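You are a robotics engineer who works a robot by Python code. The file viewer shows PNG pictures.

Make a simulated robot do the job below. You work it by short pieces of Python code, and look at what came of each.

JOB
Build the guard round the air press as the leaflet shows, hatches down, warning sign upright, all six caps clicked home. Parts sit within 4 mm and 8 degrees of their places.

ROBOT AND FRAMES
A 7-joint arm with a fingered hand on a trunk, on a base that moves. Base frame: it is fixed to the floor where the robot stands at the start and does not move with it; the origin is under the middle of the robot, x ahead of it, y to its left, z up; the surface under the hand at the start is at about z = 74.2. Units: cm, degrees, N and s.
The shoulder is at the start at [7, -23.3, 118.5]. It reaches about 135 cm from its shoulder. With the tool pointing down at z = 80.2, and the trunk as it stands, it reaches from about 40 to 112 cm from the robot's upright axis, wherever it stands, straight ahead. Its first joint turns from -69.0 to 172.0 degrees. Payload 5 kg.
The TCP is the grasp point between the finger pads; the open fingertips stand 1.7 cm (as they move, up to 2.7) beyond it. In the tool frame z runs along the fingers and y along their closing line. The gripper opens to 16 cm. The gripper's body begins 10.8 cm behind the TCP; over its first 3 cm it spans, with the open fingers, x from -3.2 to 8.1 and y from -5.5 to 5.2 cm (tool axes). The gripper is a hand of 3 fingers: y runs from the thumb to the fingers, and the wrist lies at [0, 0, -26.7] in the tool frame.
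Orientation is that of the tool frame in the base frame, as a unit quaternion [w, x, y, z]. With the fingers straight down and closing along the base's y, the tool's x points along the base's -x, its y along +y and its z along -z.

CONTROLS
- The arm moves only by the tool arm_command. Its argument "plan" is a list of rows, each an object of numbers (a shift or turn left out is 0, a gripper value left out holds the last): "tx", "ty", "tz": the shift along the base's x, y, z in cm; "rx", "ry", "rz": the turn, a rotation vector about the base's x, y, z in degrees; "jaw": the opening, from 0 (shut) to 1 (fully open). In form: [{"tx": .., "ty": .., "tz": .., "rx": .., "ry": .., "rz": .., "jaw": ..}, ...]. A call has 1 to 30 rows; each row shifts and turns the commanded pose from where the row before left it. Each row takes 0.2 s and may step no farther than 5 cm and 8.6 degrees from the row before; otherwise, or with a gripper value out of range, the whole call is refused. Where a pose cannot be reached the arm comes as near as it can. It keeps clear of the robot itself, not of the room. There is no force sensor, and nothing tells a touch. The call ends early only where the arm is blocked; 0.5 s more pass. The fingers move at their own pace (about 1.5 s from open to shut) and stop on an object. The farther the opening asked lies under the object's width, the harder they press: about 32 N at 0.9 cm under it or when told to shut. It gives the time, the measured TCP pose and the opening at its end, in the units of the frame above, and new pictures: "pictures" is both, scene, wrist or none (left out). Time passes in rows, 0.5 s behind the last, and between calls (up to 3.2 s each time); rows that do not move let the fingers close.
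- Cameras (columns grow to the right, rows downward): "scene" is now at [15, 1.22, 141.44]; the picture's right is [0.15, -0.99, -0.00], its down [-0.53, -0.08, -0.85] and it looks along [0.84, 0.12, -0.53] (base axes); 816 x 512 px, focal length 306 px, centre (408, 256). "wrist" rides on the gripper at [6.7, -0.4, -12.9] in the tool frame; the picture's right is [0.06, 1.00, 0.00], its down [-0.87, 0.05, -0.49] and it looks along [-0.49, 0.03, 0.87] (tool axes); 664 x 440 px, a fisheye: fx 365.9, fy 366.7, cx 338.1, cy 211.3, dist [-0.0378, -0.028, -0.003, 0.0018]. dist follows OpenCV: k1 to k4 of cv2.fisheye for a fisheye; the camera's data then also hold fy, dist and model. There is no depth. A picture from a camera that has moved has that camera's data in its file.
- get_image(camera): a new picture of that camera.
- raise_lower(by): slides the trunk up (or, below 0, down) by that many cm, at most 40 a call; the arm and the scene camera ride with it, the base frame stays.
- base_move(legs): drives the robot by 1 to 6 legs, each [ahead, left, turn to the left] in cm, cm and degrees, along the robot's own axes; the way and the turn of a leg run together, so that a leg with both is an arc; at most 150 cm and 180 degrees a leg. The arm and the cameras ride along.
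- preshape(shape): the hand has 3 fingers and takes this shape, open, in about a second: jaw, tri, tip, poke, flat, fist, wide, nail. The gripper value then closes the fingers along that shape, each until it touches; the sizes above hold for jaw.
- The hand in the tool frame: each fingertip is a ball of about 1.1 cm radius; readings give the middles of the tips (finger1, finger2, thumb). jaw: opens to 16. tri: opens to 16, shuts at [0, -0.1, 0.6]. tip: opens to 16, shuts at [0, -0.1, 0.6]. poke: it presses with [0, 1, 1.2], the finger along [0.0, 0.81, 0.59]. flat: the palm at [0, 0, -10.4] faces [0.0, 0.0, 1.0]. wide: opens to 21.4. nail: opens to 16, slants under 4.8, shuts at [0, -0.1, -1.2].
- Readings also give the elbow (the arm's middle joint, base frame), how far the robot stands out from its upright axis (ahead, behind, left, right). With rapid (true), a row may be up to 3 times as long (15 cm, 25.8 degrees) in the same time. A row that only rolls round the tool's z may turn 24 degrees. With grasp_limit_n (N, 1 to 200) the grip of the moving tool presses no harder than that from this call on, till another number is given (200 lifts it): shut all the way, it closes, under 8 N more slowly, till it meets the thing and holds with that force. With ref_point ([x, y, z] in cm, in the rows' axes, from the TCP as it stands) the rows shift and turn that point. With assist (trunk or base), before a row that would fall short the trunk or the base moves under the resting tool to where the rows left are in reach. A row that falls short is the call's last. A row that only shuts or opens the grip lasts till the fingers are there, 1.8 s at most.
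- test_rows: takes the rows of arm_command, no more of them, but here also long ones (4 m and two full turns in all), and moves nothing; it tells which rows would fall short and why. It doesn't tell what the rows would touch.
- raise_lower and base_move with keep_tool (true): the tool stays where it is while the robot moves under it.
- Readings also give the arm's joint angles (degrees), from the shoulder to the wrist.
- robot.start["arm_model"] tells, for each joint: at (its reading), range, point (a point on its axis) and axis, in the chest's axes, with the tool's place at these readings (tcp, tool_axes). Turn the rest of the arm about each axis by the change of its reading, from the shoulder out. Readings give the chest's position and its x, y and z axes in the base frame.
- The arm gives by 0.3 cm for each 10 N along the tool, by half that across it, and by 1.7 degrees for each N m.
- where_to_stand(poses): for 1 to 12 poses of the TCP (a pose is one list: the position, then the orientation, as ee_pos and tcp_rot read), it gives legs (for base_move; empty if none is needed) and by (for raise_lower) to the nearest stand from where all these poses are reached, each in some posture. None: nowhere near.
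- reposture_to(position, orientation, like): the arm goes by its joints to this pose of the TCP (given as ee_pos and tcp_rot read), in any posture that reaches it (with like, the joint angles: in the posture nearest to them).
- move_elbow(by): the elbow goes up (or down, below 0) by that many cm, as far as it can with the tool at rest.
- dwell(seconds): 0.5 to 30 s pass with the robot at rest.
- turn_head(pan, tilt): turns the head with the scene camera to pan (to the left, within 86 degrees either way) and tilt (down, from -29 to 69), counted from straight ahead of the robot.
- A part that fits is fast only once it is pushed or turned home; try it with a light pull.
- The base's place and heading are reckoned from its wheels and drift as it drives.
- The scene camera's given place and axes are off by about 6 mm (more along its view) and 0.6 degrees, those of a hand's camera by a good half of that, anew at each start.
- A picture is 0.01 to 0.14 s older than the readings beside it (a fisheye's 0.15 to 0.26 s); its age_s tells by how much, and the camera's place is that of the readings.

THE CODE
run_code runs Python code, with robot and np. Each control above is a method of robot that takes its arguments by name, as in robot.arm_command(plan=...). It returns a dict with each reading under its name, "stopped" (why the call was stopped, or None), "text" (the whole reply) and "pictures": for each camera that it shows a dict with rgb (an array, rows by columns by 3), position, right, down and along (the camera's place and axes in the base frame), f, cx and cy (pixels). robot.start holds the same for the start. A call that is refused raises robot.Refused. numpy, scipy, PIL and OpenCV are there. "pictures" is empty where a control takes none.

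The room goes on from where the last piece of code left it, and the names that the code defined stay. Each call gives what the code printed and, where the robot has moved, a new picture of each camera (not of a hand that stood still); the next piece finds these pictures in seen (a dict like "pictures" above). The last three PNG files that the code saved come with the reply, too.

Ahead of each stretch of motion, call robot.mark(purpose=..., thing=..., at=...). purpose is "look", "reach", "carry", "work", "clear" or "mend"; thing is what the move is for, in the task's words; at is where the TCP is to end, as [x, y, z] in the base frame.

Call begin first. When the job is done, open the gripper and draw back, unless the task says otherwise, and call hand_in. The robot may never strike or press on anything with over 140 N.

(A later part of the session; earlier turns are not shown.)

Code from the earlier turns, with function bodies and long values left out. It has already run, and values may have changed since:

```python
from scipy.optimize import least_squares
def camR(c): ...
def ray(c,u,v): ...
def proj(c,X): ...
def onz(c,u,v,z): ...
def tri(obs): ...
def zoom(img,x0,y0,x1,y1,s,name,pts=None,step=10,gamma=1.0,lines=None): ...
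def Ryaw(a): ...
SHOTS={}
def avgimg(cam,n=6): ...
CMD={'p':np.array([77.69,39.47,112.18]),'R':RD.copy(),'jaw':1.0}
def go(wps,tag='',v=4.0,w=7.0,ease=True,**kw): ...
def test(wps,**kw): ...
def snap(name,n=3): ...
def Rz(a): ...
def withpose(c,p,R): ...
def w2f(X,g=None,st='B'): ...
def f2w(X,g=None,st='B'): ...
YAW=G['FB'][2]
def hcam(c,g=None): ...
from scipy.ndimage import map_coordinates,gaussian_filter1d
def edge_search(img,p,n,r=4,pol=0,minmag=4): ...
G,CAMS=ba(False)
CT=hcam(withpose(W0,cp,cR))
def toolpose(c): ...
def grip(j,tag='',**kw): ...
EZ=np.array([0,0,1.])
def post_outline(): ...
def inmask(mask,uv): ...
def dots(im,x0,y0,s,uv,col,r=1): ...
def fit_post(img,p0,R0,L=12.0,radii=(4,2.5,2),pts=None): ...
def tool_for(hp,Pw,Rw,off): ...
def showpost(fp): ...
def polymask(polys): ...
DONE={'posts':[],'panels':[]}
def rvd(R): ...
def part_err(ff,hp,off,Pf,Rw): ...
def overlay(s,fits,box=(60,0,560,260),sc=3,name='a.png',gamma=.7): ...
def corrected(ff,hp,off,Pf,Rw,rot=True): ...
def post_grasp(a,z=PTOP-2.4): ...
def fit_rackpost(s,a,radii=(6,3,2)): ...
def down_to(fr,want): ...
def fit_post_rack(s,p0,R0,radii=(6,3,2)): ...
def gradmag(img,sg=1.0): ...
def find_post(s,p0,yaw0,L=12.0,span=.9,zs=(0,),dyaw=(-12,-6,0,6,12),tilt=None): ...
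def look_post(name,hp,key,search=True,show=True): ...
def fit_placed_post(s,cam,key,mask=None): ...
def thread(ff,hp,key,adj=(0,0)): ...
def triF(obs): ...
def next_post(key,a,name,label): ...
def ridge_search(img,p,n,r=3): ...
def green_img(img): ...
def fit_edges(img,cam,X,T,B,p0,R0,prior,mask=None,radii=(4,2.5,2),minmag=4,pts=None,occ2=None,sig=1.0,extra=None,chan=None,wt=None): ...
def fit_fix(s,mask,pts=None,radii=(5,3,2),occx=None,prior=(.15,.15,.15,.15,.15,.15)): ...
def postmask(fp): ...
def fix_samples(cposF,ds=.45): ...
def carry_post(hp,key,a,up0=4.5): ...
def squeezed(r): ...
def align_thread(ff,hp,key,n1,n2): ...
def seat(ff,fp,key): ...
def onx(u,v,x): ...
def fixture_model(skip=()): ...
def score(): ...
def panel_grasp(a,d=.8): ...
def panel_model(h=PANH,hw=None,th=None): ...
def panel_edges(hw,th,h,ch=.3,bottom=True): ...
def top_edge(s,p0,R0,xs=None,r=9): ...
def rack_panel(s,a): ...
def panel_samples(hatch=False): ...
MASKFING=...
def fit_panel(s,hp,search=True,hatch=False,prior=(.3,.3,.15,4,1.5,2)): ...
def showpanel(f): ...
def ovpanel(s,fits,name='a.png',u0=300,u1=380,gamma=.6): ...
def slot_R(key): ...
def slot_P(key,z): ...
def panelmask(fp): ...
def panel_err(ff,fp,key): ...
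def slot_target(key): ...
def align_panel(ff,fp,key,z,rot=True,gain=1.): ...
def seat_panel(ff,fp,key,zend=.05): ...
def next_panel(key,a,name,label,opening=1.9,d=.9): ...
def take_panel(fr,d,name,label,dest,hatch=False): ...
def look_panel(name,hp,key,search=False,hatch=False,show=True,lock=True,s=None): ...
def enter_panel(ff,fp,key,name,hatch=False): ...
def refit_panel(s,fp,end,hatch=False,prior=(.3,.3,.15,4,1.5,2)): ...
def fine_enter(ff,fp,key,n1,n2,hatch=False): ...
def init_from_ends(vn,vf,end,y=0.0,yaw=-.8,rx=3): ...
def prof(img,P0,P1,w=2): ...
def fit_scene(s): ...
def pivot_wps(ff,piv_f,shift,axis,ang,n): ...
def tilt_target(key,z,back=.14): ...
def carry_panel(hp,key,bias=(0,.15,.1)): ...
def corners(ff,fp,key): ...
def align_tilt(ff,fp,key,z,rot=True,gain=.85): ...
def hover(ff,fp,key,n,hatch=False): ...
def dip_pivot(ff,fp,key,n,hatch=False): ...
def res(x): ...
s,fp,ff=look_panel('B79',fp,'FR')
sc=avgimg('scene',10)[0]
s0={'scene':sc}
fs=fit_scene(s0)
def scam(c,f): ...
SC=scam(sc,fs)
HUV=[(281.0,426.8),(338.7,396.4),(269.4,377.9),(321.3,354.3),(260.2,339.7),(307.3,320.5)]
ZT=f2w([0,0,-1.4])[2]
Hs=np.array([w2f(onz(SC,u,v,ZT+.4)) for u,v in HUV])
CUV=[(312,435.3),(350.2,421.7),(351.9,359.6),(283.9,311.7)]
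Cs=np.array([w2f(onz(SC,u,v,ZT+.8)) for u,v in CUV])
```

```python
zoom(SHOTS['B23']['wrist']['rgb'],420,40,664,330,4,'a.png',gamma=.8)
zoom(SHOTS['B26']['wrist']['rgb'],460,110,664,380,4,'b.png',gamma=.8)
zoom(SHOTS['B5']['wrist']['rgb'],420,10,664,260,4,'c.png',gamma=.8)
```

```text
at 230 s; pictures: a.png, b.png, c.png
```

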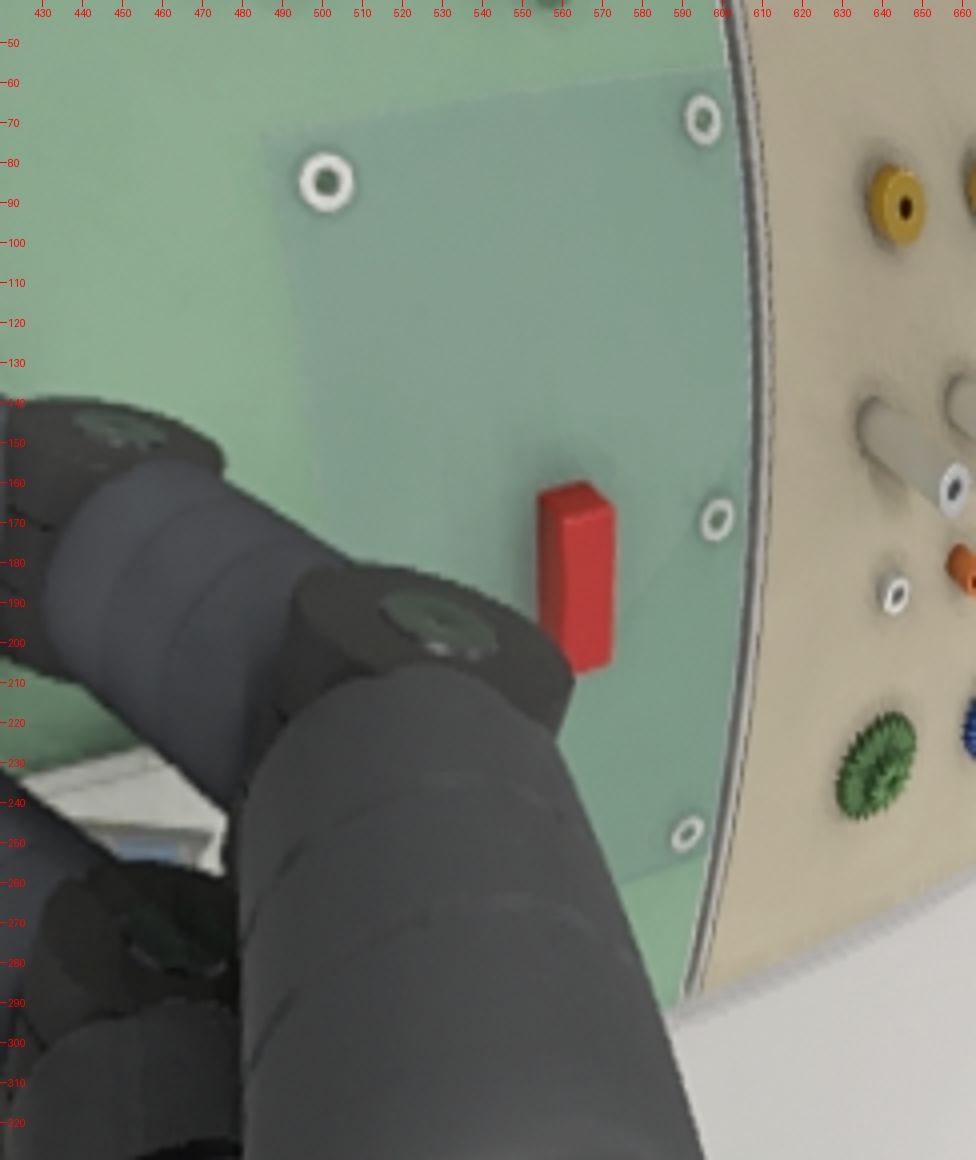

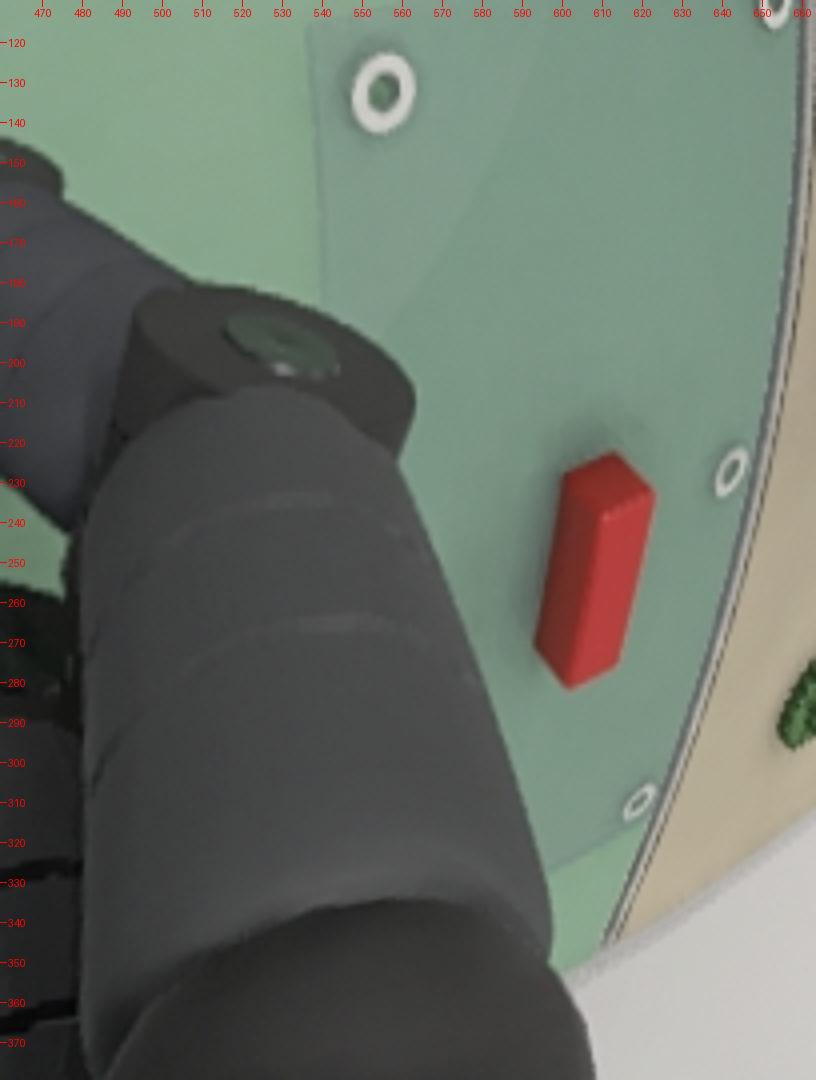

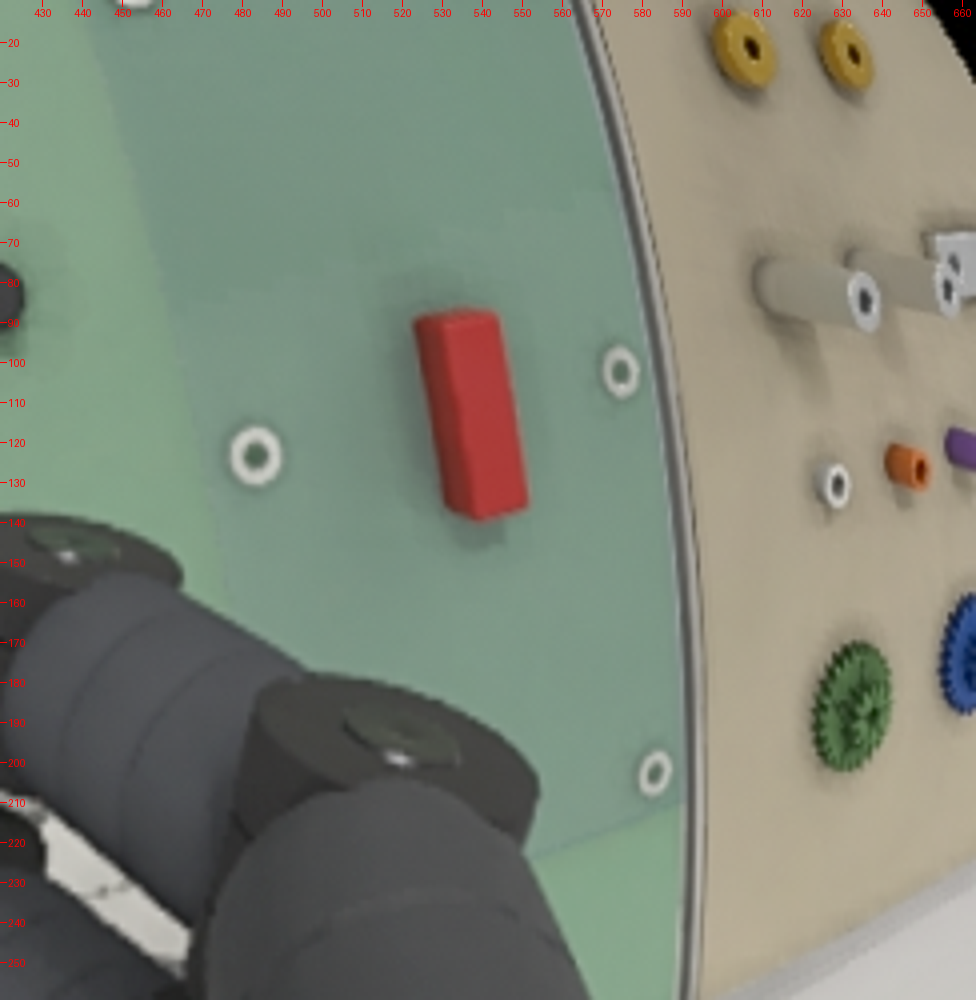

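```python
def ring_fit(img,cam,Pw,Rw=np.eye(3),ro=.95,ri=.45,rad=(5,3,2),free=False):
    """centre (pixel) of a white ring lying in the plane Rw[:, :2] near Pw; returns pixel centre, world radii"""
    th=np.linspace(0,2*np.pi,32,endpoint=False);U=np.c_[np.cos(th),np.sin(th),0*th]@Rw.T
    # coarse: brightest-ring search
    g=img.astype(float).min(2);uv0=proj(cam,Pw+.5*(ro+ri)*U);best=(-1,)
    for du in np.arange(-8,8.1,.5):
        for dv in np.arange(-8,8.1,.5):
            q=uv0+[du,dv];sc_=map_coordinates(g,[q[:,1],q[:,0]],order=1,mode='nearest').mean()
            if sc_>best[0]: best=(sc_,du,dv)
    c=proj(cam,Pw)[0]+best[1:];d=ray(cam,*c);n=Rw[:,2];P=cam['position']+d*((Pw-cam['position'])@n)/(d@n)
    x=np.array([0,0,ro,ri])
    for r in (2,1.5):
        Pc=P+Rw[:,:2]@x[:2];obs=[]
        for k,pol in ((2,-1),(3,1)):
            uv=proj(cam,Pc+x[k]*U);t=np.roll(uv,-1,0)-np.roll(uv,1,0);t/=np.linalg.norm(t,axis=1)[:,None];nn=np.c_[-t[:,1],t[:,0]];nn*=np.sign(((uv-uv.mean(0))*nn).sum(1))[:,None]
            q,ok,_=edge_search(img,uv,nn,r,pol*np.ones(len(uv)),4);obs.append((k,q,nn,ok))
        def F(x):
            Pc=P+Rw[:,:2]@x[:2]
            return np.concatenate([((proj(cam,Pc+x[k]*U)-q)*nn).sum(1)[ok]*(1 if k==2 else .5) for k,q,nn,ok in obs]+[(x[2:]-[ro,ri])*.5,x[:2]*.01])
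        s_=least_squares(F,x,loss='soft_l1',f_scale=.3);x=s_.x
    return proj(cam,P+Rw[:,:2]@x[:2])[0],x[2:],np.median(np.abs(s_.fun)),best[0]
from scipy.ndimage import map_coordinates
obs={i:[] for i in range(6)}
for n in ['B0','B4','B5','B7','B8','B15','B23','B25','B26','B29','B31','B42','B44','B48','B49','B61','B64']:
    sh=SHOTS[n];c=hcam(sh['wrist'])
    for i,h in enumerate(Hs):
        uv=proj(c,f2w(h))
        if 12<uv[0,0]<650 and 12<uv[0,1]<395 and not inmask(MASKFING,uv)[0]:
            q,r,m,b=ring_fit(sh['wrist']['rgb'],c,f2w(h))
            if m<.25 and b>150: obs[i].append((c,*q));print(n,i,np.round(q-uv[0],1),r,round(m,2),round(b))
HT=[]
for i in range(6):
    q,r,m,b=ring_fit(sc['rgb'],SC,f2w(Hs[i]));X_,e=tri(obs[i]+[(SC,*q)]*3);HT.append(w2f(X_));print(i,w2f(X_),np.abs(e).max(),len(obs[i]),r)
```

```text
B0 1 [-1.1 -1.1] [0.8  0.37] 0.04 161
B4 1 [ 0.8 -0.5] [0.81 0.33] 0.06 166
B4 3 [ 0.8 -0.7] [0.83 0.31] 0.06 162
B4 5 [7.2 2.4] [0.98 0.45] 0.2 218
B5 3 [-0.1 -4.5] [0.81 0.38] 0.04 173
B5 4 [ 0.9 -4. ] [0.8  0.36] 0.04 155
B7 2 [-2.1 -2.7] [0.79 0.38] 0.04 184
B7 3 [-2.3 -3.4] [0.79 0.39] 0.05 183
B7 4 [-1.8 -3.4] [0.79 0.36] 0.08 164
B8 2 [-0.7 -4.1] [0.79 0.39] 0.03 175
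B8 3 [-0.7 -5. ] [0.8  0.41] 0.04 182
B8 4 [ 0.5 -4.1] [0.79 0.38] 0.06 155
B15 3 [-0.3 -4. ] [0.79 0.38] 0.03 156
B15 5 [ 0.5 -1.9] [1.14 0.45] 0.21 198
B23 0 [-0.9 -1.9] [0.78 0.38] 0.05 155
B23 1 [-1.  -2.4] [0.79 0.39] 0.04 188
B23 4 [ 0.1 -2.5] [0.81 0.33] 0.06 152
B25 0 [-1.8 -2.2] [0.79 0.39] 0.03 161
B25 1 [-2.3 -2.9] [0.8  0.39] 0.04 179
B25 2 [-1.1 -2.7] [0.79 0.36] 0.06 153
B26 1 [-0.9 -2.9] [0.8  0.41] 0.04 182
B29 1 [-0.6 -2. ] [0.79 0.38] 0.04 161
B29 3 [-0.1 -1.9] [0.79 0.35] 0.06 158
B31 0 [-1.6 -2.6] [0.79 0.34] 0.07 152
B31 1 [-2.  -3.2] [0.78 0.38] 0.03 173
B31 3 [-1.2 -3.3] [0.8  0.36] 0.05 165
B31 4 [-0.2 -3.3] [0.8  0.31] 0.08 151
B31 5 [5.3 7.9] [0.83 0.15] 0.18 174
B42 0 [0.5 0.4] [0.82 0.3 ] 0.04 151
B42 1 [1.1 0.4] [0.82 0.36] 0.1 163
B42 3 [1.2 0.4] [0.8  0.35] 0.05 162
B44 1 [1.5 0.6] [0.8  0.38] 0.03 166
B44 3 [1.5 0.9] [0.8  0.35] 0.04 160
B48 1 [0.8 0.9] [0.83 0.32] 0.08 158
B48 3 [1.1 1.1] [0.81 0.31] 0.03 153
B49 1 [ 1.1 -2.1] [0.81 0.33] 0.07 166
B49 3 [ 1.4 -2.1] [0.81 0.32] 0.04 158
B61 0 [-0.2 -3.3] [0.79 0.39] 0.05 183
B61 1 [ 0.1 -4.7] [0.8 0.4] 0.04 199
B61 2 [ 0.9 -3.7] [0.79 0.38] 0.08 176
B64 1 [ 1.1 -0.6] [0.8  0.34] 0.04 150
0 [-1.57 43.98 -1.03] 1.4 5 [0.8  0.37]
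1 [-1.54 29.93 -0.97] 2.1 13 [0.8  0.33]
2 [12.47 43.95 -0.98] 1.5 4 [0.8  0.34]
3 [12.47 29.97 -0.96] 2.3 11 [0.81 0.28]
4 [26.45 44.02 -0.96] 1.8 5 [0.83 0.29]
5 [25.95 29.9   0.48] 7.0 3 [0.83 0.26]
at 230 s; pictures: none, as the robot has not moved
```

```python
def cpts(n): return hcam(SHOTS[n]['wrist'])
RC=np.array([12.48,36.97,-.98])
# handle corners, picked by eye
HO=[('B23',(-1,-1,0),(553.8,163.0)),('B23',(-1,1,0),(565.3,159.5)),('B23',(-1,1,1),(573.2,166.3)),('B23',(-1,-1,1),(561,169.5)),('B23',(1,1,1),(572.3,205)),
('B26',(-1,-1,0),(600.3,228)),('B26',(-1,1,0),(612.8,222)),('B26',(-1,1,1),(623.2,232.8)),('B26',(-1,-1,1),(610.5,238.8)),('B26',(1,-1,0),(592.8,270.8)),('B26',(1,-1,1),(601.8,281.8)),('B26',(1,1,1),(614,275.5)),
('B5',(-1,-1,0),(523,89)),('B5',(-1,1,1),(543.8,87.3)),('B5',(1,1,1),(551.5,136)),('B5',(1,-1,1),(539,139.5)),('B5',(1,-1,0),(531,135.3))]
def Fh(x):
    r=[]
    for n,sg,uv in HO:
        P=np.array([x[0]+sg[0]*x[2]/2,x[1]+sg[1]*x[3]/2,-.98+sg[2]*x[4]]);r+=list(proj(cpts(n),f2w(P))[0]-uv)
    return np.array(r)
s_=least_squares(Fh,[12.5,37,6,2,2]);print(s_.x,np.round(s_.fun,1))
def capcrop(n,P,name,w=22,sc_=12):
    c=SC if n=='sc' else cpts(n);im=sc['rgb'] if n=='sc' else SHOTS[n]['wrist']['rgb'];u,v=proj(c,f2w(P))[0];return u,v
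CAPG=[np.array(x) for x in [(-7.1,38.3,-.6),(-8.7,29.8,-.6),(6.3,23.2,-.6),(33.6,35.5,-.6)]]+[w2f(np.array([80.8,8.6,74.5])),w2f(np.array([93.3,10.7,74.5]))]
for i,P in enumerate(CAPG):
    L=[]
    for n,sh in SHOTS.items():
        if not n.startswith('B') or 'wrist' not in sh: continue
        c=hcam(sh['wrist']);uv=proj(c,f2w(P))
        if 10<uv[0,0]<654 and 8<uv[0,1]<400 and not inmask(MASKFING,uv)[0]:
            im=sh['wrist']['rgb'];u,v=np.round(uv[0]).astype(int);L.append((round(np.linalg.norm(c['position']-f2w(P))),n,u,v,int(im[v,u].mean())))
    print(i,P,sorted(L)[:14])
```

```text
[12.31 36.98  5.69  1.9   2.13] [ 0.2 -0.6  0.5 -0.2  0.3  0.4  0.5  0.4  0.2  0.3  0.  -1.5 -0.1 -0.9  0.5 -0.3  0.8 -0.5  0.2 -1.8  0.3 -0.7  0.2 -0.5 -1.3  1.6 -0.7  2.1 -0.8
  0.8 -0.7  0.6 -1.2  1.4]
0 [-7.1 38.3 -0.6] [(33, 'B26', np.int64(621), np.int64(57), 41), (35, 'B61', np.int64(604), np.int64(99), 49), (42, 'B25', np.int64(552), np.int64(38), 44), (42, 'B57', np.int64(552), np.int64(73), 46), (42, 'B60', np.int64(550), np.int64(87), 48), (43, 'B23', np.int64(556), np.int64(30), 44), (43, 'B58', np.int64(548), np.int64(72), 48), (43, 'B59', np.int64(548), np.int64(81), 50), (44, 'B24', np.int64(542), np.int64(35), 44), (44, 'B55', np.int64(540), np.int64(69), 45), (44, 'B56', np.int64(542), np.int64(70), 46), (45, 'B54', np.int64(539), np.int64(66), 43), (46, 'B73', np.int64(319), np.int64(394), 34), (48, 'B45', np.int64(425), np.int64(394), 26)]
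1 [-8.7 29.8 -0.6] [(27, 'B26', np.int64(547), np.int64(44), 43), (30, 'B61', np.int64(537), np.int64(59), 52), (37, 'B32', np.int64(643), np.int64(39), 45), (37, 'B60', np.int64(487), np.int64(57), 52), (38, 'B25', np.int64(484), np.int64(32), 46), (38, 'B57', np.int64(489), np.int64(42), 50), (38, 'B58', np.int64(486), np.int64(42), 49), (38, 'B59', np.int64(486), np.int64(52), 53), (39, 'B23', np.int64(488), np.int64(23), 47), (39, 'B55', np.int64(478), np.int64(41), 47), (39, 'B56', np.int64(480), np.int64(41), 49), (40, 'B24', np.int64(475), np.int64(29), 46), (40, 'B73', np.int64(336), np.int64(354), 175), (41, 'B54', np.int64(479), np.int64(37), 48)]
2 [ 6.3 23.2 -0.6] [(25, 'B8', np.int64(460), np.int64(97), 46), (32, 'B17', np.int64(602), np.int64(50), 38), (34, 'B45', np.int64(325), np.int64(315), 78), (36, 'B7', np.int64(421), np.int64(92), 50), (37, 'B32', np.int64(608), np.int64(197), 30), (38, 'B6', np.int64(416), np.int64(90), 46), (39, 'B5', np.int64(415), np.int64(86), 46), (41, 'B44', np.int64(324), np.int64(255), 102), (42, 'B16', np.int64(532), np.int64(37), 47), (43, 'B43', np.int64(325), np.int64(246), 83), (44, 'B15', np.int64(526), np.int64(36), 45), (45, 'B31', np.int64(550), np.int64(152), 48), (45, 'B42', np.int64(323), np.int64(233), 113), (45, 'B51', np.int64(323), np.int64(390), 127)]
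3 [33.6 35.5 -0.6] [(43, 'B8', np.int64(593), np.int64(331), 71), (53, 'B17', np.int64(653), np.int64(258), 209), (59, 'B16', np.int64(609), np.int64(215), 202), (59, 'B73', np.int64(50), np.int64(338), 192), (60, 'B15', np.int64(604), np.int64(211), 208), (62, 'B32', np.int64(628), np.int64(327), 207), (64, 'B72', np.int64(73), np.int64(297), 216), (65, 'B71', np.int64(80), np.int64(274), 198), (66, 'B71f0', np.int64(80), np.int64(273), 188), (67, 'B31', np.int64(597), np.int64(283), 57), (67, 'B70', np.int64(82), np.int64(265), 186), (69, 'B19', np.int64(650), np.int64(183), 210), (69, 'B29', np.int64(589), np.int64(274), 51), (69, 'B30', np.int64(591), np.int64(276), 51)]
4 [  1.81 -21.37  -0.65] [(23, 'B22g', np.int64(438), np.int64(42), 41), (24, 'B21', np.int64(198), np.int64(86), 39), (24, 'B27g', np.int64(450), np.int64(115), 32), (24, 'B28', np.int64(450), np.int64(115), 33), (27, 'B67', np.int64(226), np.int64(165), 22), (28, 'B38', np.int64(275), np.int64(258), 23), (30, 'B22', np.int64(411), np.int64(36), 69), (31, 'B27', np.int64(427), np.int64(93), 82), (32, 'B17', np.int64(60), np.int64(167), 53), (35, 'B20', np.int64(235), np.int64(64), 61), (36, 'B66', np.int64(249), np.int64(126), 27), (38, 'B19', np.int64(243), np.int64(63), 51), (38, 'B65', np.int64(253), np.int64(107), 45), (38, 'B65f0', np.int64(253), np.int64(110), 22)]
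5 [ 14.48 -20.98  -0.65] [(24, 'B10', np.int64(443), np.int64(84), 96), (24, 'B12', np.int64(442), np.int64(81), 90), (24, 'B13', np.int64(442), np.int64(81), 90), (26, 'B11', np.int64(433), np.int64(79), 91), (26, 'B14', np.int64(438), np.int64(74), 100), (30, 'B9', np.int64(422), np.int64(68), 89), (31, 'B18', np.int64(440), np.int64(124), 107), (34, 'B67', np.int64(244), np.int64(295), 63), (36, 'B38', np.int64(328), np.int64(357), 44), (38, 'B40', np.int64(328), np.int64(355), 108), (39, 'B2', np.int64(395), np.int64(367), 125), (39, 'B3', np.int64(395), np.int64(367), 124), (41, 'B39', np.int64(328), np.int64(318), 99), (41, 'B41', np.int64(329), np.int64(285), 82)]
at 230 s; pictures: none, as the robot has not moved
```

```python
from PIL import Image, ImageDraw
def tiles(items,name,w=30,sc_=6,gamma=.55,cols=4):
    W_=2*w*sc_;rows_=(len(items)+cols-1)//cols;out=Image.new('RGB',(W_*cols,W_*rows_))
    for i,(im,u,v,lab,*rest) in enumerate(items):
        u,v=int(round(u)),int(round(v));pad=np.pad(im,((w+50,w+50),(w+50,w+50),(0,0)));cr=pad[v+50:v+50+2*w,u+50:u+50+2*w]
        t=Image.fromarray((255*(np.clip(cr,0,255)/255.)**gamma).astype(np.uint8)).resize((W_,W_),Image.BICUBIC);d=ImageDraw.Draw(t);d.text((3,3),'%s (%d,%d)'%(lab,u-w,v-w),fill=(255,0,0))
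        if rest:
            for q in rest[0]:
                x,y=(q[0]-(u-w)+.5)*sc_,(q[1]-(v-w)+.5)*sc_;d.ellipse([x-1,y-1,x+1,y+1],fill=(0,255,255))
        out.paste(t,(W_*(i%cols),W_*(i//cols)))
    out.save(name)
wim=lambda n:SHOTS[n]['wrist']['rgb']
tiles([(wim(n),u,v,n) for n,u,v in [('B26',547,44),('B61',537,59),('B8',460,97),('B22g',438,42),('B21',198,86),('B28',450,115),('B10',443,84),('B67',226,165)]],'a.png')
```

```text
at 230 s; pictures: a.png
```

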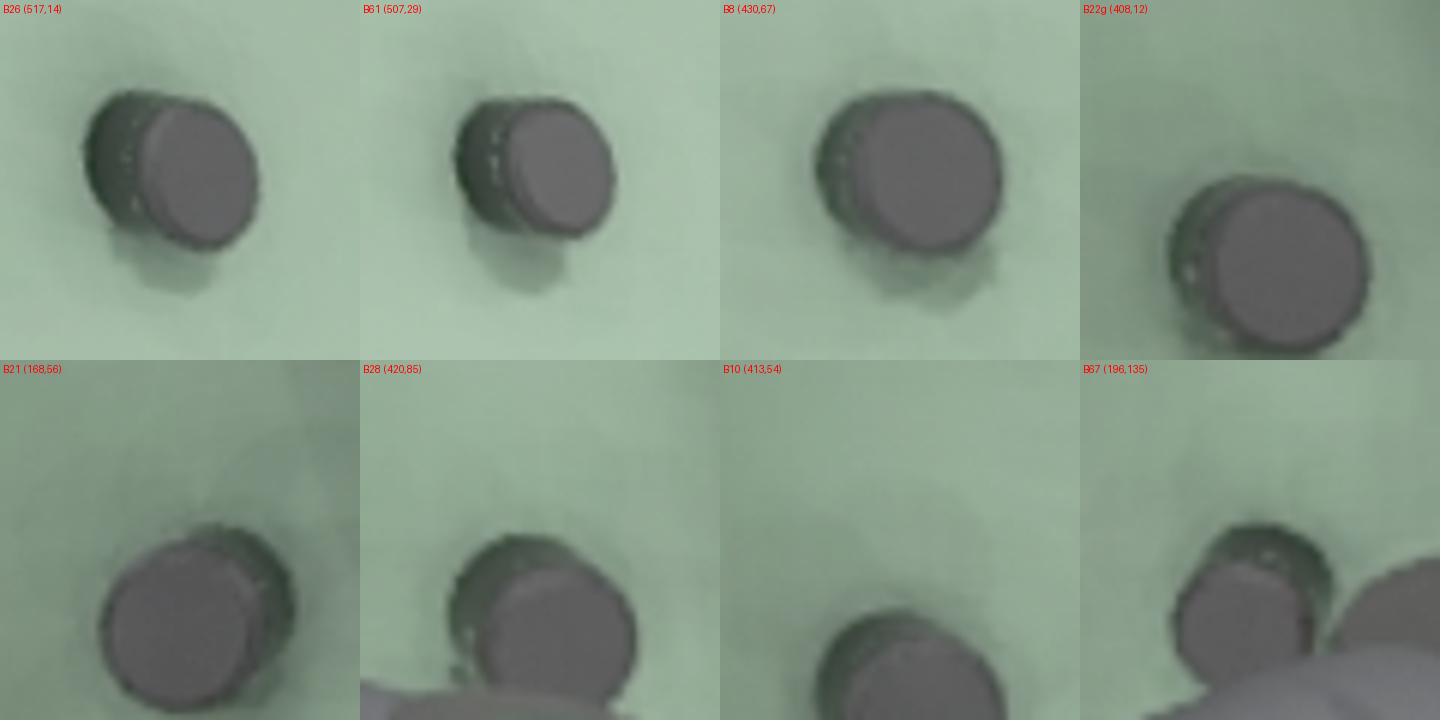

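```python
from scipy.spatial import ConvexHull
def cap_pts(r,h,ch=.12,n=72):
    th=np.linspace(0,2*np.pi,n,endpoint=False);U=np.c_[np.cos(th),np.sin(th),0*th]
    return np.vstack([U*r,U*r+[0,0,h-ch],U*(r-ch)+[0,0,h]])
def sil(cam,P,R,r,h,step=1.5):
    X_=cap_pts(r,h);uv=proj(cam,P+X_@R.T);hv=ConvexHull(uv).vertices;out=[]
    for i,j in zip(hv,np.roll(hv,-1)):
        L=np.linalg.norm(uv[j]-uv[i]);m=max(1,int(L/step));t=(uv[j]-uv[i])/L
        for f in (np.arange(m)+.5)/m: out.append((i,j,f,t[1],-t[0]))
    o=np.array(out);return o[:,0].astype(int),o[:,1].astype(int),o[:,2:3],o[:,3:5]
def silpts(cam,P,R,r,h,S):
    X_=cap_pts(r,h);return proj(cam,P+(X_[S[0]]*(1-S[2])+X_[S[1]]*S[2])@R.T)
def dark_centre(img,uv,w=30,thr=70):
    u,v=np.round(uv).astype(int);y0,x0=max(v-w,0),max(u-w,0);cr=img[y0:v+w,x0:u+w].astype(float);m=(cr[...,1]<thr).astype(np.uint8)
    import cv2
    n,lab,st,ce=cv2.connectedComponentsWithStats(m);k=[i for i in range(1,n) if st[i,4]>15]
    i=min(k,key=lambda i:np.linalg.norm(ce[i]+[x0,y0]-uv));return ce[i]+[x0,y0]
def fit_cap_table(views,P0,r=.9,h=1.6,free=False,show=None):
    """views: (cam,img,mask); P0 foot centre, world"""
    x=np.array([P0[0],P0[1],r,h]);I=np.eye(3)
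    for rad in (6,4,2.5,2):
        O=[]
        for cam,img,mask in views:
            P=np.array([x[0],x[1],P0[2]]);S=sil(cam,P,I,x[2],x[3]);uv=silpts(cam,P,I,x[2],x[3],S)
            q,ok,_=edge_search(img,uv,S[3],rad,np.ones(len(uv)),5)
            if mask is not None: ok&=~inmask(mask,uv)
            O.append((cam,S,q,ok))
        def F(x):
            P=np.array([x[0],x[1],P0[2]])
            return np.concatenate([((silpts(cam,P,I,x[2],x[3],S)-q)*S[3]).sum(1)[ok] for cam,S,q,ok in O]+[(x[2:]-[r,h])*(.1 if free else 1000)])
        s_=least_squares(F,x,loss='soft_l1',f_scale=.4);x=s_.x
    P=np.array([x[0],x[1],P0[2]])
    return dict(P=P,r=x[2],h=x[3],med=np.median(np.abs(s_.fun)),uv=[silpts(cam,P,I,x[2],x[3],S) for cam,S,q,ok in O])
ZT=f2w([0,0,-1.38])[2];it=[]
for n,u,v in [('B26',547,44),('B61',537,59),('B8',460,97),('B22g',439,57),('B21',200,98),('B26',621,57),('B61',604,99),('B32',643,39)]:
    c=cpts(n);P0=onz(c,*dark_centre(wim(n),np.array([u,v])),ZT+.8);P0[2]=ZT
    f=fit_cap_table([(c,wim(n),None)],P0,free=True);print(n,w2f(f['P']),round(f['r'],3),round(f['h'],2),round(f['med'],2));it.append((wim(n),u,v,n,f['uv'][0]))
tiles(it,'a.png')
```

```text
B26 [-8.82 29.73 -1.38] 0.939 1.41 0.05
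B61 [-8.92 29.76 -1.38] 0.93 1.43 0.05
B8 [ 6.25 23.32 -1.38] 0.935 1.41 0.1
B22g [  2.7  -21.48  -1.38] 0.967 1.3 0.1
B21 [  2.67 -21.56  -1.38] 0.921 1.55 0.13
B26 [-7.21 38.33 -1.38] 0.93 1.43 0.06
B61 [-7.3  38.31 -1.38] 0.926 1.43 0.06
B32 [-8.76 29.89 -1.38] 0.921 1.45 0.09
at 230 s; pictures: a.png
```

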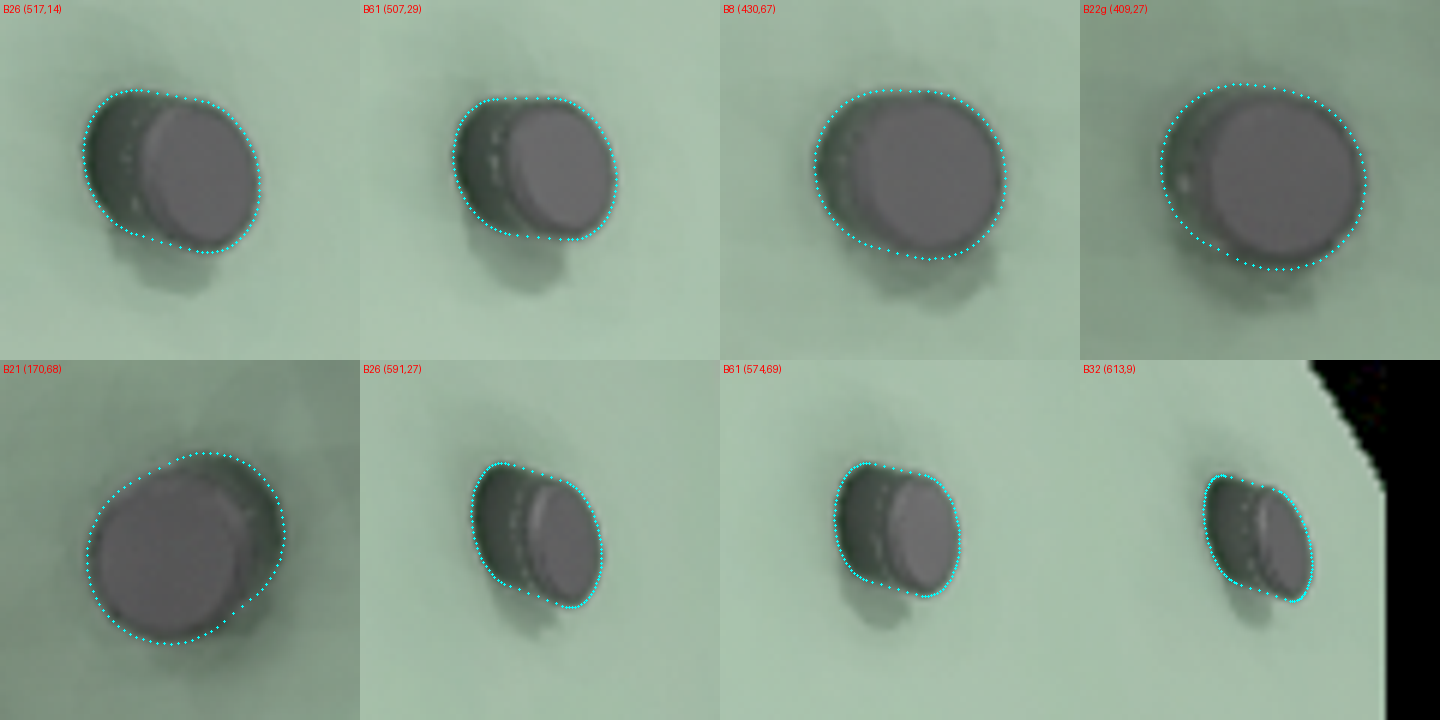

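```python
zoom(sc['rgb'],230,190,470,360,5,'a.png')
for nm,uv in [('leaf BL',(336.2,339.3)),('prop',(316.5,299)),('table back-left',(249,318)),('table back',(300,300))]:
    print(nm,w2f(onz(SC,*uv,ZT)))
bl=w2f(onz(SC,336.2,339.3,ZT))
for nm,uv in [('TL',(303,241)),('TR',(430,204))]:
    d=ray(SC,*uv);o=w2f(SC['position']);df=d@Rz(G['FB'][2])
    print(nm,[np.round(o+df*(z-o[2])/df[2],1) for z in (15,20,22,25,28)])
tiles([(wim('B73'),60,250,'B73')],'b.png',w=100,sc_=4,cols=1,gamma=1)
```

```text
leaf BL [15.8  24.59 -1.38]
prop [35.02 24.7  -1.38]
table back-left [37.92 45.76 -1.38]
table back [37.45 29.66 -1.38]
TL [array([46.4, 22.5, 15. ]), array([38.7, 23.5, 20. ]), array([35.6, 23.9, 22. ]), array([31. , 24.4, 25. ]), array([26.3, 25. , 28. ])]
TR [array([ 45.6, -27.7,  15. ]), array([ 38. , -22.5,  20. ]), array([ 34.9, -20.4,  22. ]), array([ 30.3, -17.2,  25. ]), array([ 25.7, -14.1,  28. ])]
at 230 s; pictures: a.png, b.png
```

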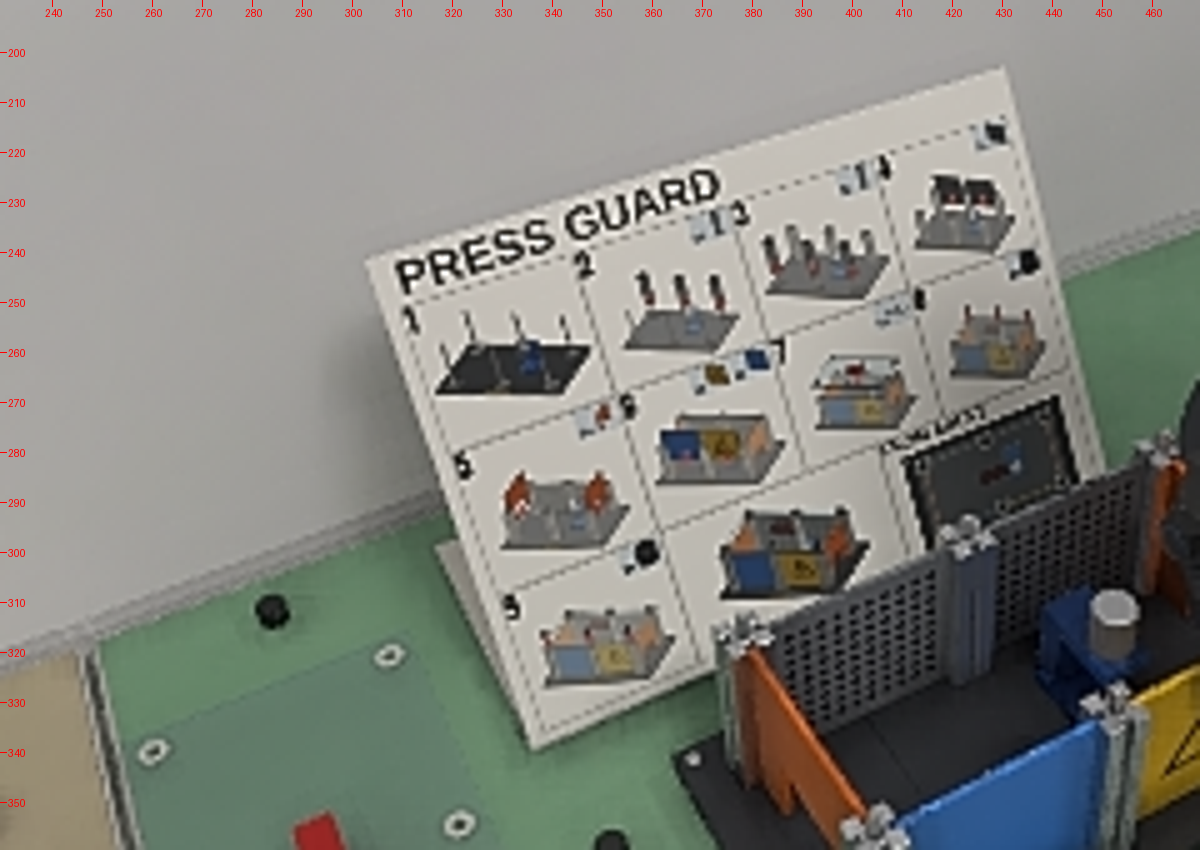

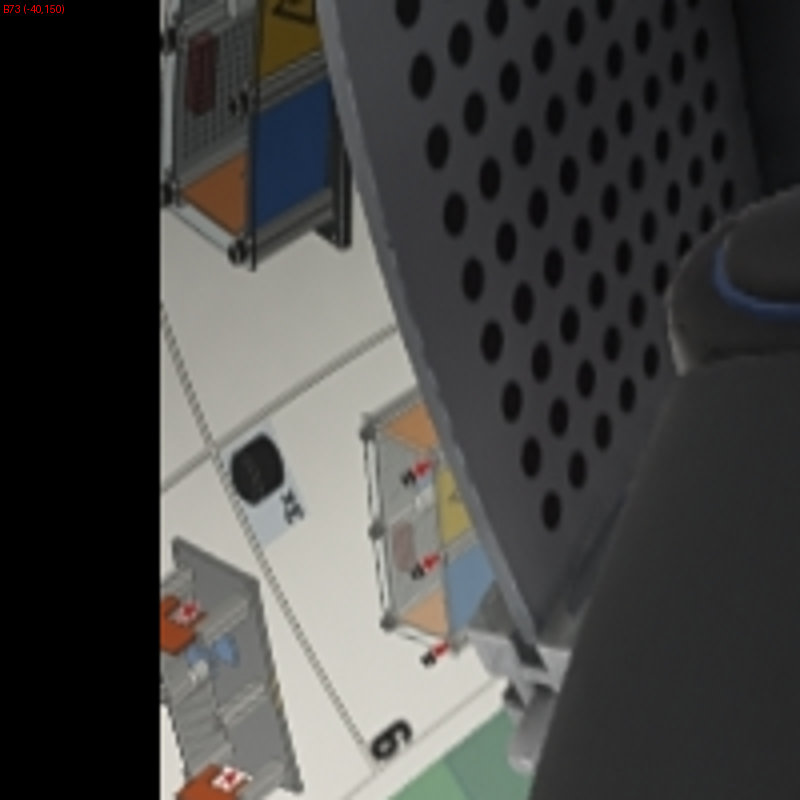

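```python
RA=Ryaw(YAW)
pg=f2w([12.48+.5,36.97,.87])
p0=CMD['p'].copy();dd=pg-p0;dd[2]=0;dd/=np.linalg.norm(dd)
W1=[(p0+4.5*EZ,None,None),(p0+7*EZ+3*dd,None,None),(f2w([9,27,16]),Ryaw(YAW+20),3.6/16),(pg+8*EZ-1.5*dd,RA,None),(pg+4.5*EZ,RA,None)]
print(test(W1+[(pg,RA,None)]))
def roof_clear(c,yaw):
    """c: centre of underside (fixture frame), yaw: 0 = long axis along a"""
    g=np.array([[x,y,0] for x in np.linspace(-15.8,15.8,33) for y in (-8.8,8.8)]+[[x,y,0] for x in (-15.8,15.8) for y in np.linspace(-8.8,8.8,19)])@Rz(yaw).T+c
    L=np.array([[15.8+t*14.5,b,-1.4+t*27] for t in np.linspace(0,1,28) for b in np.linspace(-17,24.7,43)])
    dl=np.linalg.norm(g[:,None]-L[None],axis=2).min()
    q=np.abs(g-[0,0,5.6])-[8.3,15.3,6.95];df=np.linalg.norm(np.maximum(q,0),axis=1).min()
    return round(dl,1),round(df,1),round(38-g[:,0].max(),1)
path=[((12.48,36.97,-1.38),0),((12.48,37.2,3),0),((9,37,10),12),((4,31,15.5),40),((1,18,16),72),((0,4,15.5),90),((0,0,14.2),90)]
for (c0,y0),(c1,y1) in zip(path,path[1:]):
    print([roof_clear(np.array(c0)+(np.array(c1)-c0)*t,y0+(y1-y0)*t) for t in (0,.33,.66)])
```

```text
18 every row is in reach
fingertips at the last pose, as now bent (base frame): [[82.3, 68.6, 75.5], [85.3, 69.2, 75.6], [84.1, 66.9, 75.7]]
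None
[(np.float64(3.5), np.float64(12.9), np.float64(9.7)), (np.float64(3.6), np.float64(12.9), np.float64(9.7)), (np.float64(3.6), np.float64(13.0), np.float64(9.7))]
[(np.float64(3.7), np.float64(13.1), np.float64(9.7)), (np.float64(4.2), np.float64(12.0), np.float64(10.3)), (np.float64(4.9), np.float64(10.9), np.float64(11.0))]
[(np.float64(5.9), np.float64(9.8), np.float64(11.7)), (np.float64(6.3), np.float64(5.8), np.float64(12.7)), (np.float64(7.3), np.float64(2.4), np.float64(14.2))]
[(np.float64(8.9), np.float64(3.0), np.float64(16.2)), (np.float64(8.7), np.float64(3.1), np.float64(18.2)), (np.float64(9.3), np.float64(3.3), np.float64(20.6))]
[(np.float64(10.8), np.float64(3.4), np.float64(23.7)), (np.float64(11.2), np.float64(3.3), np.float64(25.4)), (np.float64(12.5), np.float64(3.1), np.float64(27.2))]
[(np.float64(14.2), np.float64(3.0), np.float64(29.2)), (np.float64(14.0), np.float64(2.5), np.float64(29.2)), (np.float64(13.8), np.float64(2.1), np.float64(29.2))]
at 230 s; pictures: scene, wrist
```

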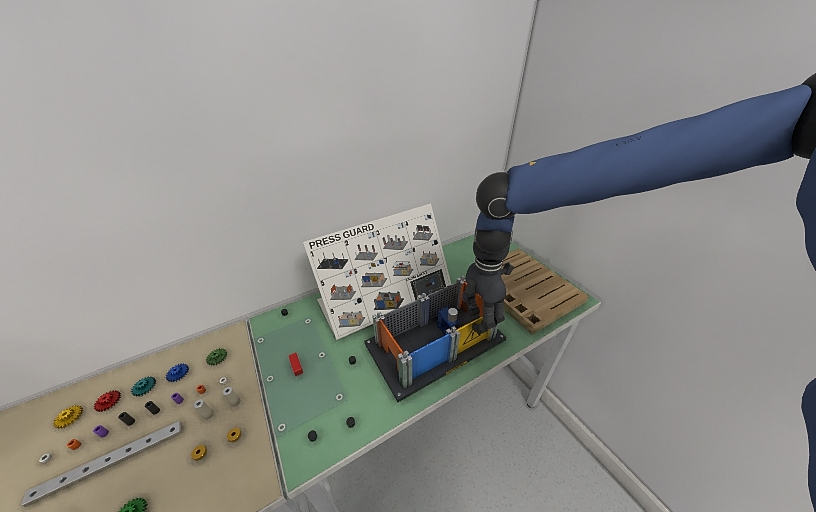

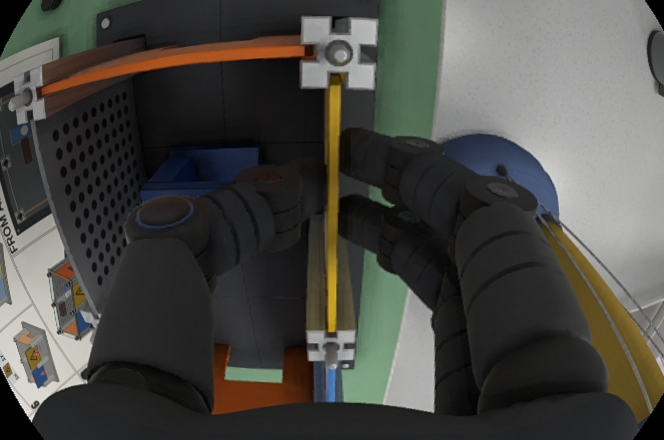

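```python
robot.mark(purpose='clear',thing='yellow panel',at=list(CMD['p']+5*EZ))
grip(1.9/16,'rel');DONE['panels'].append('FR')
robot.mark(purpose='reach',thing='roof',at=list(pg))
r=go(W1,'preroof',v=4.3,w=8);print(r['joint angles'],r['fingertips'])
s=snap('R0')
c=hcam(s['wrist']);HL=np.array([[x,y,0.] for x in (-14,0,14) for y in (7,-7)])
print(proj(c,np.array([f2w(RC+h) for h in HL])))
```

```text
rel t 230.9 cmd [70.42 20.34 85.22] meas-cmd [-0.21  0.07  0.2 ] rot [ 0.53  0.06 -0.03] open 1.9 stopped None trunk 28.5
preroof t 235.1 cmd [84.01 67.92 80.52] meas-cmd [-0.06  0.18  0.36] rot [ 0.26 -0.44  0.15] open 3.55 stopped None trunk 28.5
[97.4, -6.1, -111.0, 92.1, -67.8, 5.9, 72.1] [[1.49, 2.92, 0.74], [-1.43, 2.85, 0.54], [0.01, -3.05, 0.43]]
[[474.59 -76.14]
 [224.96 -93.92]
 [451.31 143.8 ]
 [214.15 129.31]
 [411.   314.92]
 [232.89 305.59]]
at 235 s; pictures: scene, wrist
```

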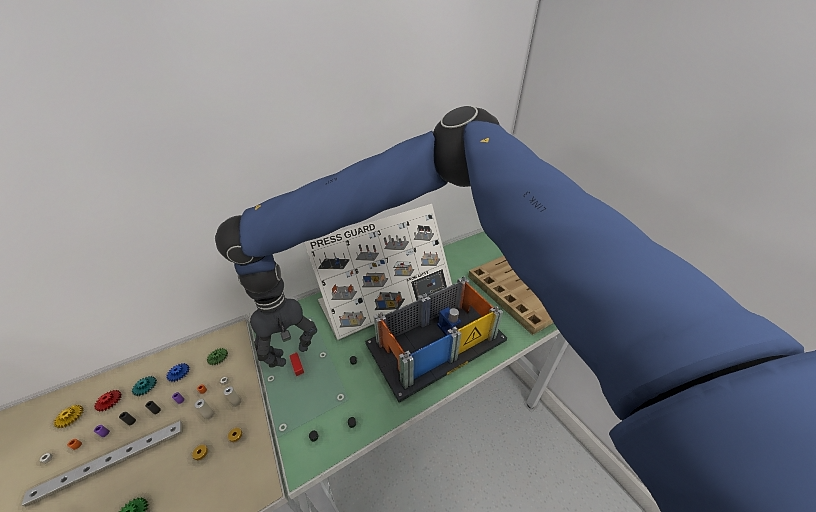

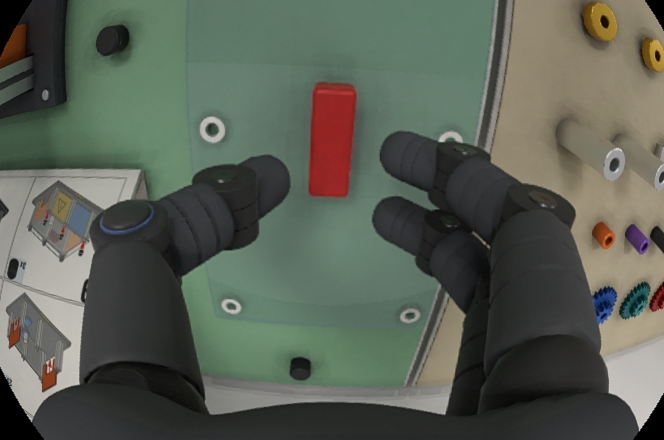

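```python
import cv2
def darkmask(img,thr=82,dil=4):
    g=img.astype(float);m=((g[...,1]<thr)&(g[...,0]-g[...,1]<25)).astype(np.uint8)
    m=cv2.morphologyEx(m,cv2.MORPH_CLOSE,np.ones((5,5),np.uint8))
    n,lab,st,ce=cv2.connectedComponentsWithStats(m);big=1+np.argmax(st[1:,4]);m=(lab==big).astype(np.uint8)
    from scipy.ndimage import binary_fill_holes
    h=binary_fill_holes(m)&(m==0);n,lab,st,ce=cv2.connectedComponentsWithStats(h.astype(np.uint8))
    for i in range(1,n):
        if st[i,4]<1500: m[lab==i]=1
    return cv2.dilate(m,np.ones((2*dil+1,2*dil+1),np.uint8))
HD=dict(l=3.0,w=1.0,h=2.0,ro=.8,ri=.4,L=15.8,W=8.8)
def roof_model(HD=HD,plate=False):
    X=[];T=[];Wt=[]
    th=np.linspace(0,2*np.pi,28,endpoint=False);U=np.c_[np.cos(th),np.sin(th),0*th];V=np.c_[-np.sin(th),np.cos(th),0*th]
    for h in HL:
        X.append(h+HD['ro']*U);T.append(V);Wt.append(np.ones(len(U)))
    l,w,h=HD['l'],HD['w'],HD['h'];c=.03
    E=[((-l+.3,sy*w,-h+c),(l-.3,sy*w,-h+c)) for sy in (-1,1)]+[((-l,-w+.3,-h+c),(-l,w-.3,-h+c)),((l,-w+.3,0),(l,w-.3,0))]
    for a,b in E:
        a=np.array(a,float);b=np.array(b,float);n=int(np.linalg.norm(b-a)/.2);X.append(np.linspace(a,b,n));T.append(np.tile((b-a)/np.linalg.norm(b-a),(n,1)));Wt.append(np.ones(n)*.4)
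    return np.vstack(X),np.vstack(T),[],np.concatenate(Wt)
def roof_fit(s,p,R,mask,prior=(.5,.5,.5,3,3,3),radii=(5,3,2,1.5),cam=None,img=None):
    X,T,B,W=roof_model(HD);f=fit_edges(s['wrist']['rgb'] if img is None else img,cam or CT,X,T,[(np.array([0,0,50.]),np.array([.1,.1,.1]))],p,R,prior,mask,radii,5,wt=W)
    print('roof',f['p'],rvd(f['R']),'sd',f['sd'],f['n'],round(f['med'],2));return f
mk=darkmask(s['wrist']['rgb'])
tp,tR=toolpose(hcam(s['wrist']))
p=(f2w(RC)-tp)@tR;R=tR.T@RA;print(p,rvd(R))
fr=roof_fit(s,p,R,mk)
def ovroof(s,f,name='a.png',extra=None):
    im=s['wrist']['rgb'];uvs=proj(CT,f['p']+np.vstack([HL[2:],[[2.5,0,-1],[-2.5,0,-2]]])@f['R'].T);pts=f['uv'] if extra is None else np.vstack([f['uv'],extra])
    tiles([(im,u,v,'',pts) for u,v in uvs],name,w=32,sc_=7,gamma=.8,cols=3)
ovroof(s,fr)
```

```text
[ 0.46 -0.18  6.59] [0.05 0.45 0.27]
roof [ 0.48 -0.3   6.49] [0.17 0.46 0.37] sd [0.02 0.02 0.05 0.17 0.19 0.08] 159 0.21
at 235 s; pictures: a.png
```

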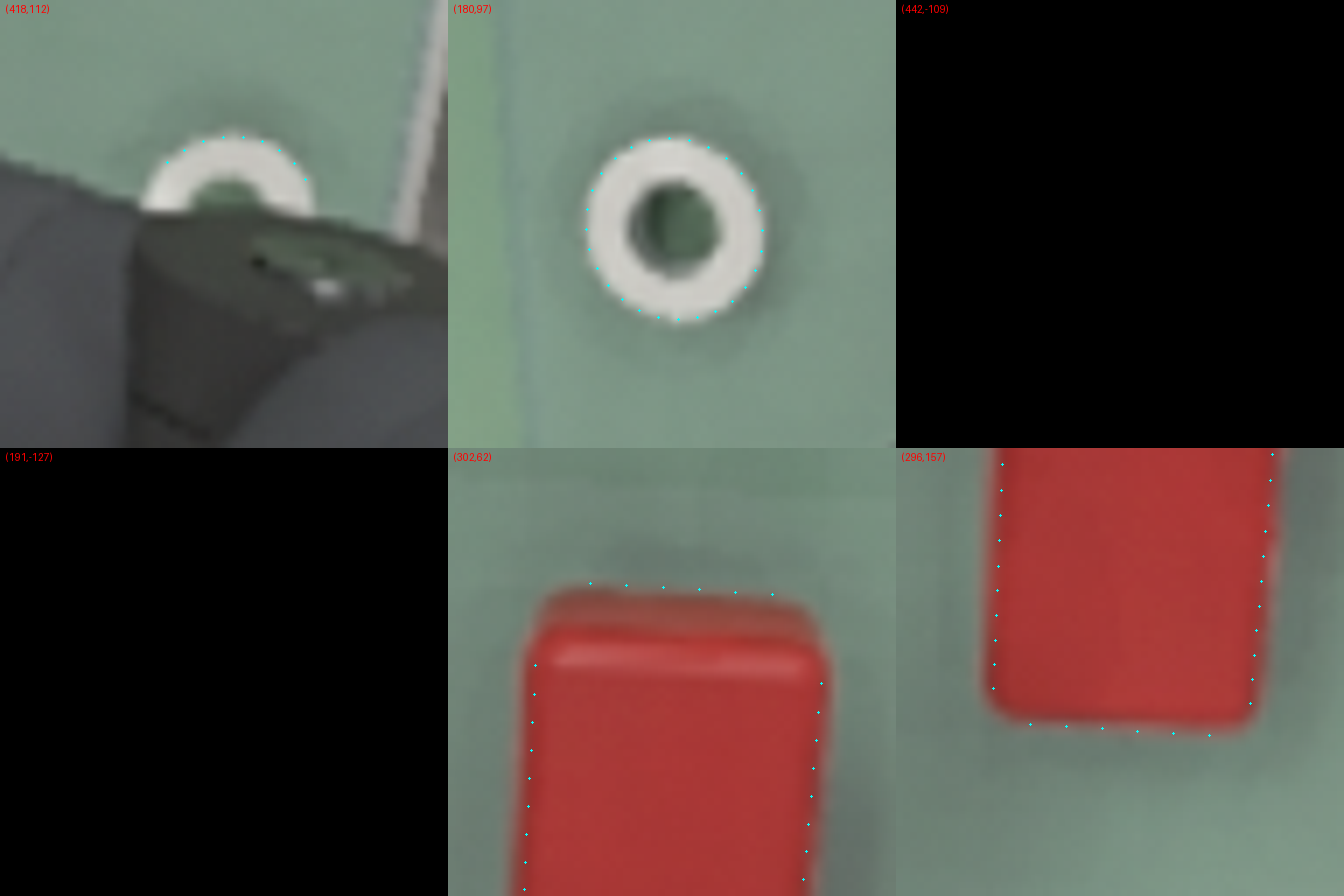

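```python
def ringonly(s,p,R,mask,prior=(.5,.5,.5,3,3,3)):
    X,T,B,W=roof_model(HD);k=W==1
    return fit_edges(s['wrist']['rgb'],CT,X[k],T[k],[(np.array([0,0,50.]),np.array([.1,.1,.1]))],p,R,prior,mask,(3,2,1.5),5)
f0=ringonly(s,p,R,mk,(.3,.3,.15,.3,.3,1));print(f0['p'],rvd(f0['R']),f0['med'])
# effective handle outline in this view
def hfit(f,img,mask):
    x=np.array([3,1,2.2,3.])
    for rad in (4,2):
        def model(x):
            l,w,h,l2=x;P=[];N=[]
            for sy in (-1,1):
                for t in np.linspace(-2.4,2.4,15): P.append([t,sy*w,-h+.15]);N.append([1,0,0])
            for t in np.linspace(-.6,.6,7): P.append([-l,t,-h+.15]);N.append([0,1,0]);P.append([l2,t,0]);N.append([0,1,0])
            return f['p']+np.array(P)@f['R'].T,np.array(N)@f['R'].T
        P,N=model(x);uv=proj(CT,P);t=proj(CT,P+.02*N)-uv;t/=np.linalg.norm(t,axis=1)[:,None];n=np.c_[-t[:,1],t[:,0]]
        q,ok,_=edge_search(img,uv,n,rad,0,5);ok&=~inmask(mask,uv)
        s_=least_squares(lambda x:np.r_[((proj(CT,model(x)[0])-q)*n).sum(1)[ok],(x[0]-x[3])*50],x);x=s_.x
    return x,np.round(s_.fun,1)
print(hfit(f0,s['wrist']['rgb'],mk))
```

```text
[ 0.48 -0.3   6.5 ] [0.13 0.42 0.35] 0.08392542095177999
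(array([2.96, 1.07, 2.12, 2.96]), array([ 0.1,  0.2,  0.2,  0.1, -0.2, -0.3, -0.2, -0.1,  0.1,  0.2,  0.3,  0.1, -0.3, -0.3, -0.1, -0.1, -0.2,  0.1, -0.2, -0.1,  0.2, -0.1, -0.1,
        0.2, -0.1,  0. ,  0.2, -0.1,  0.2, -0.2, -0.2,  0.3, -0.1, -0.3,  0. , -0.2,  0.2, -0.1,  0.3,  0.1,  0.1,  0.2, -0.2,  0.1, -0. ]))
at 235 s; pictures: none, as the robot has not moved
```

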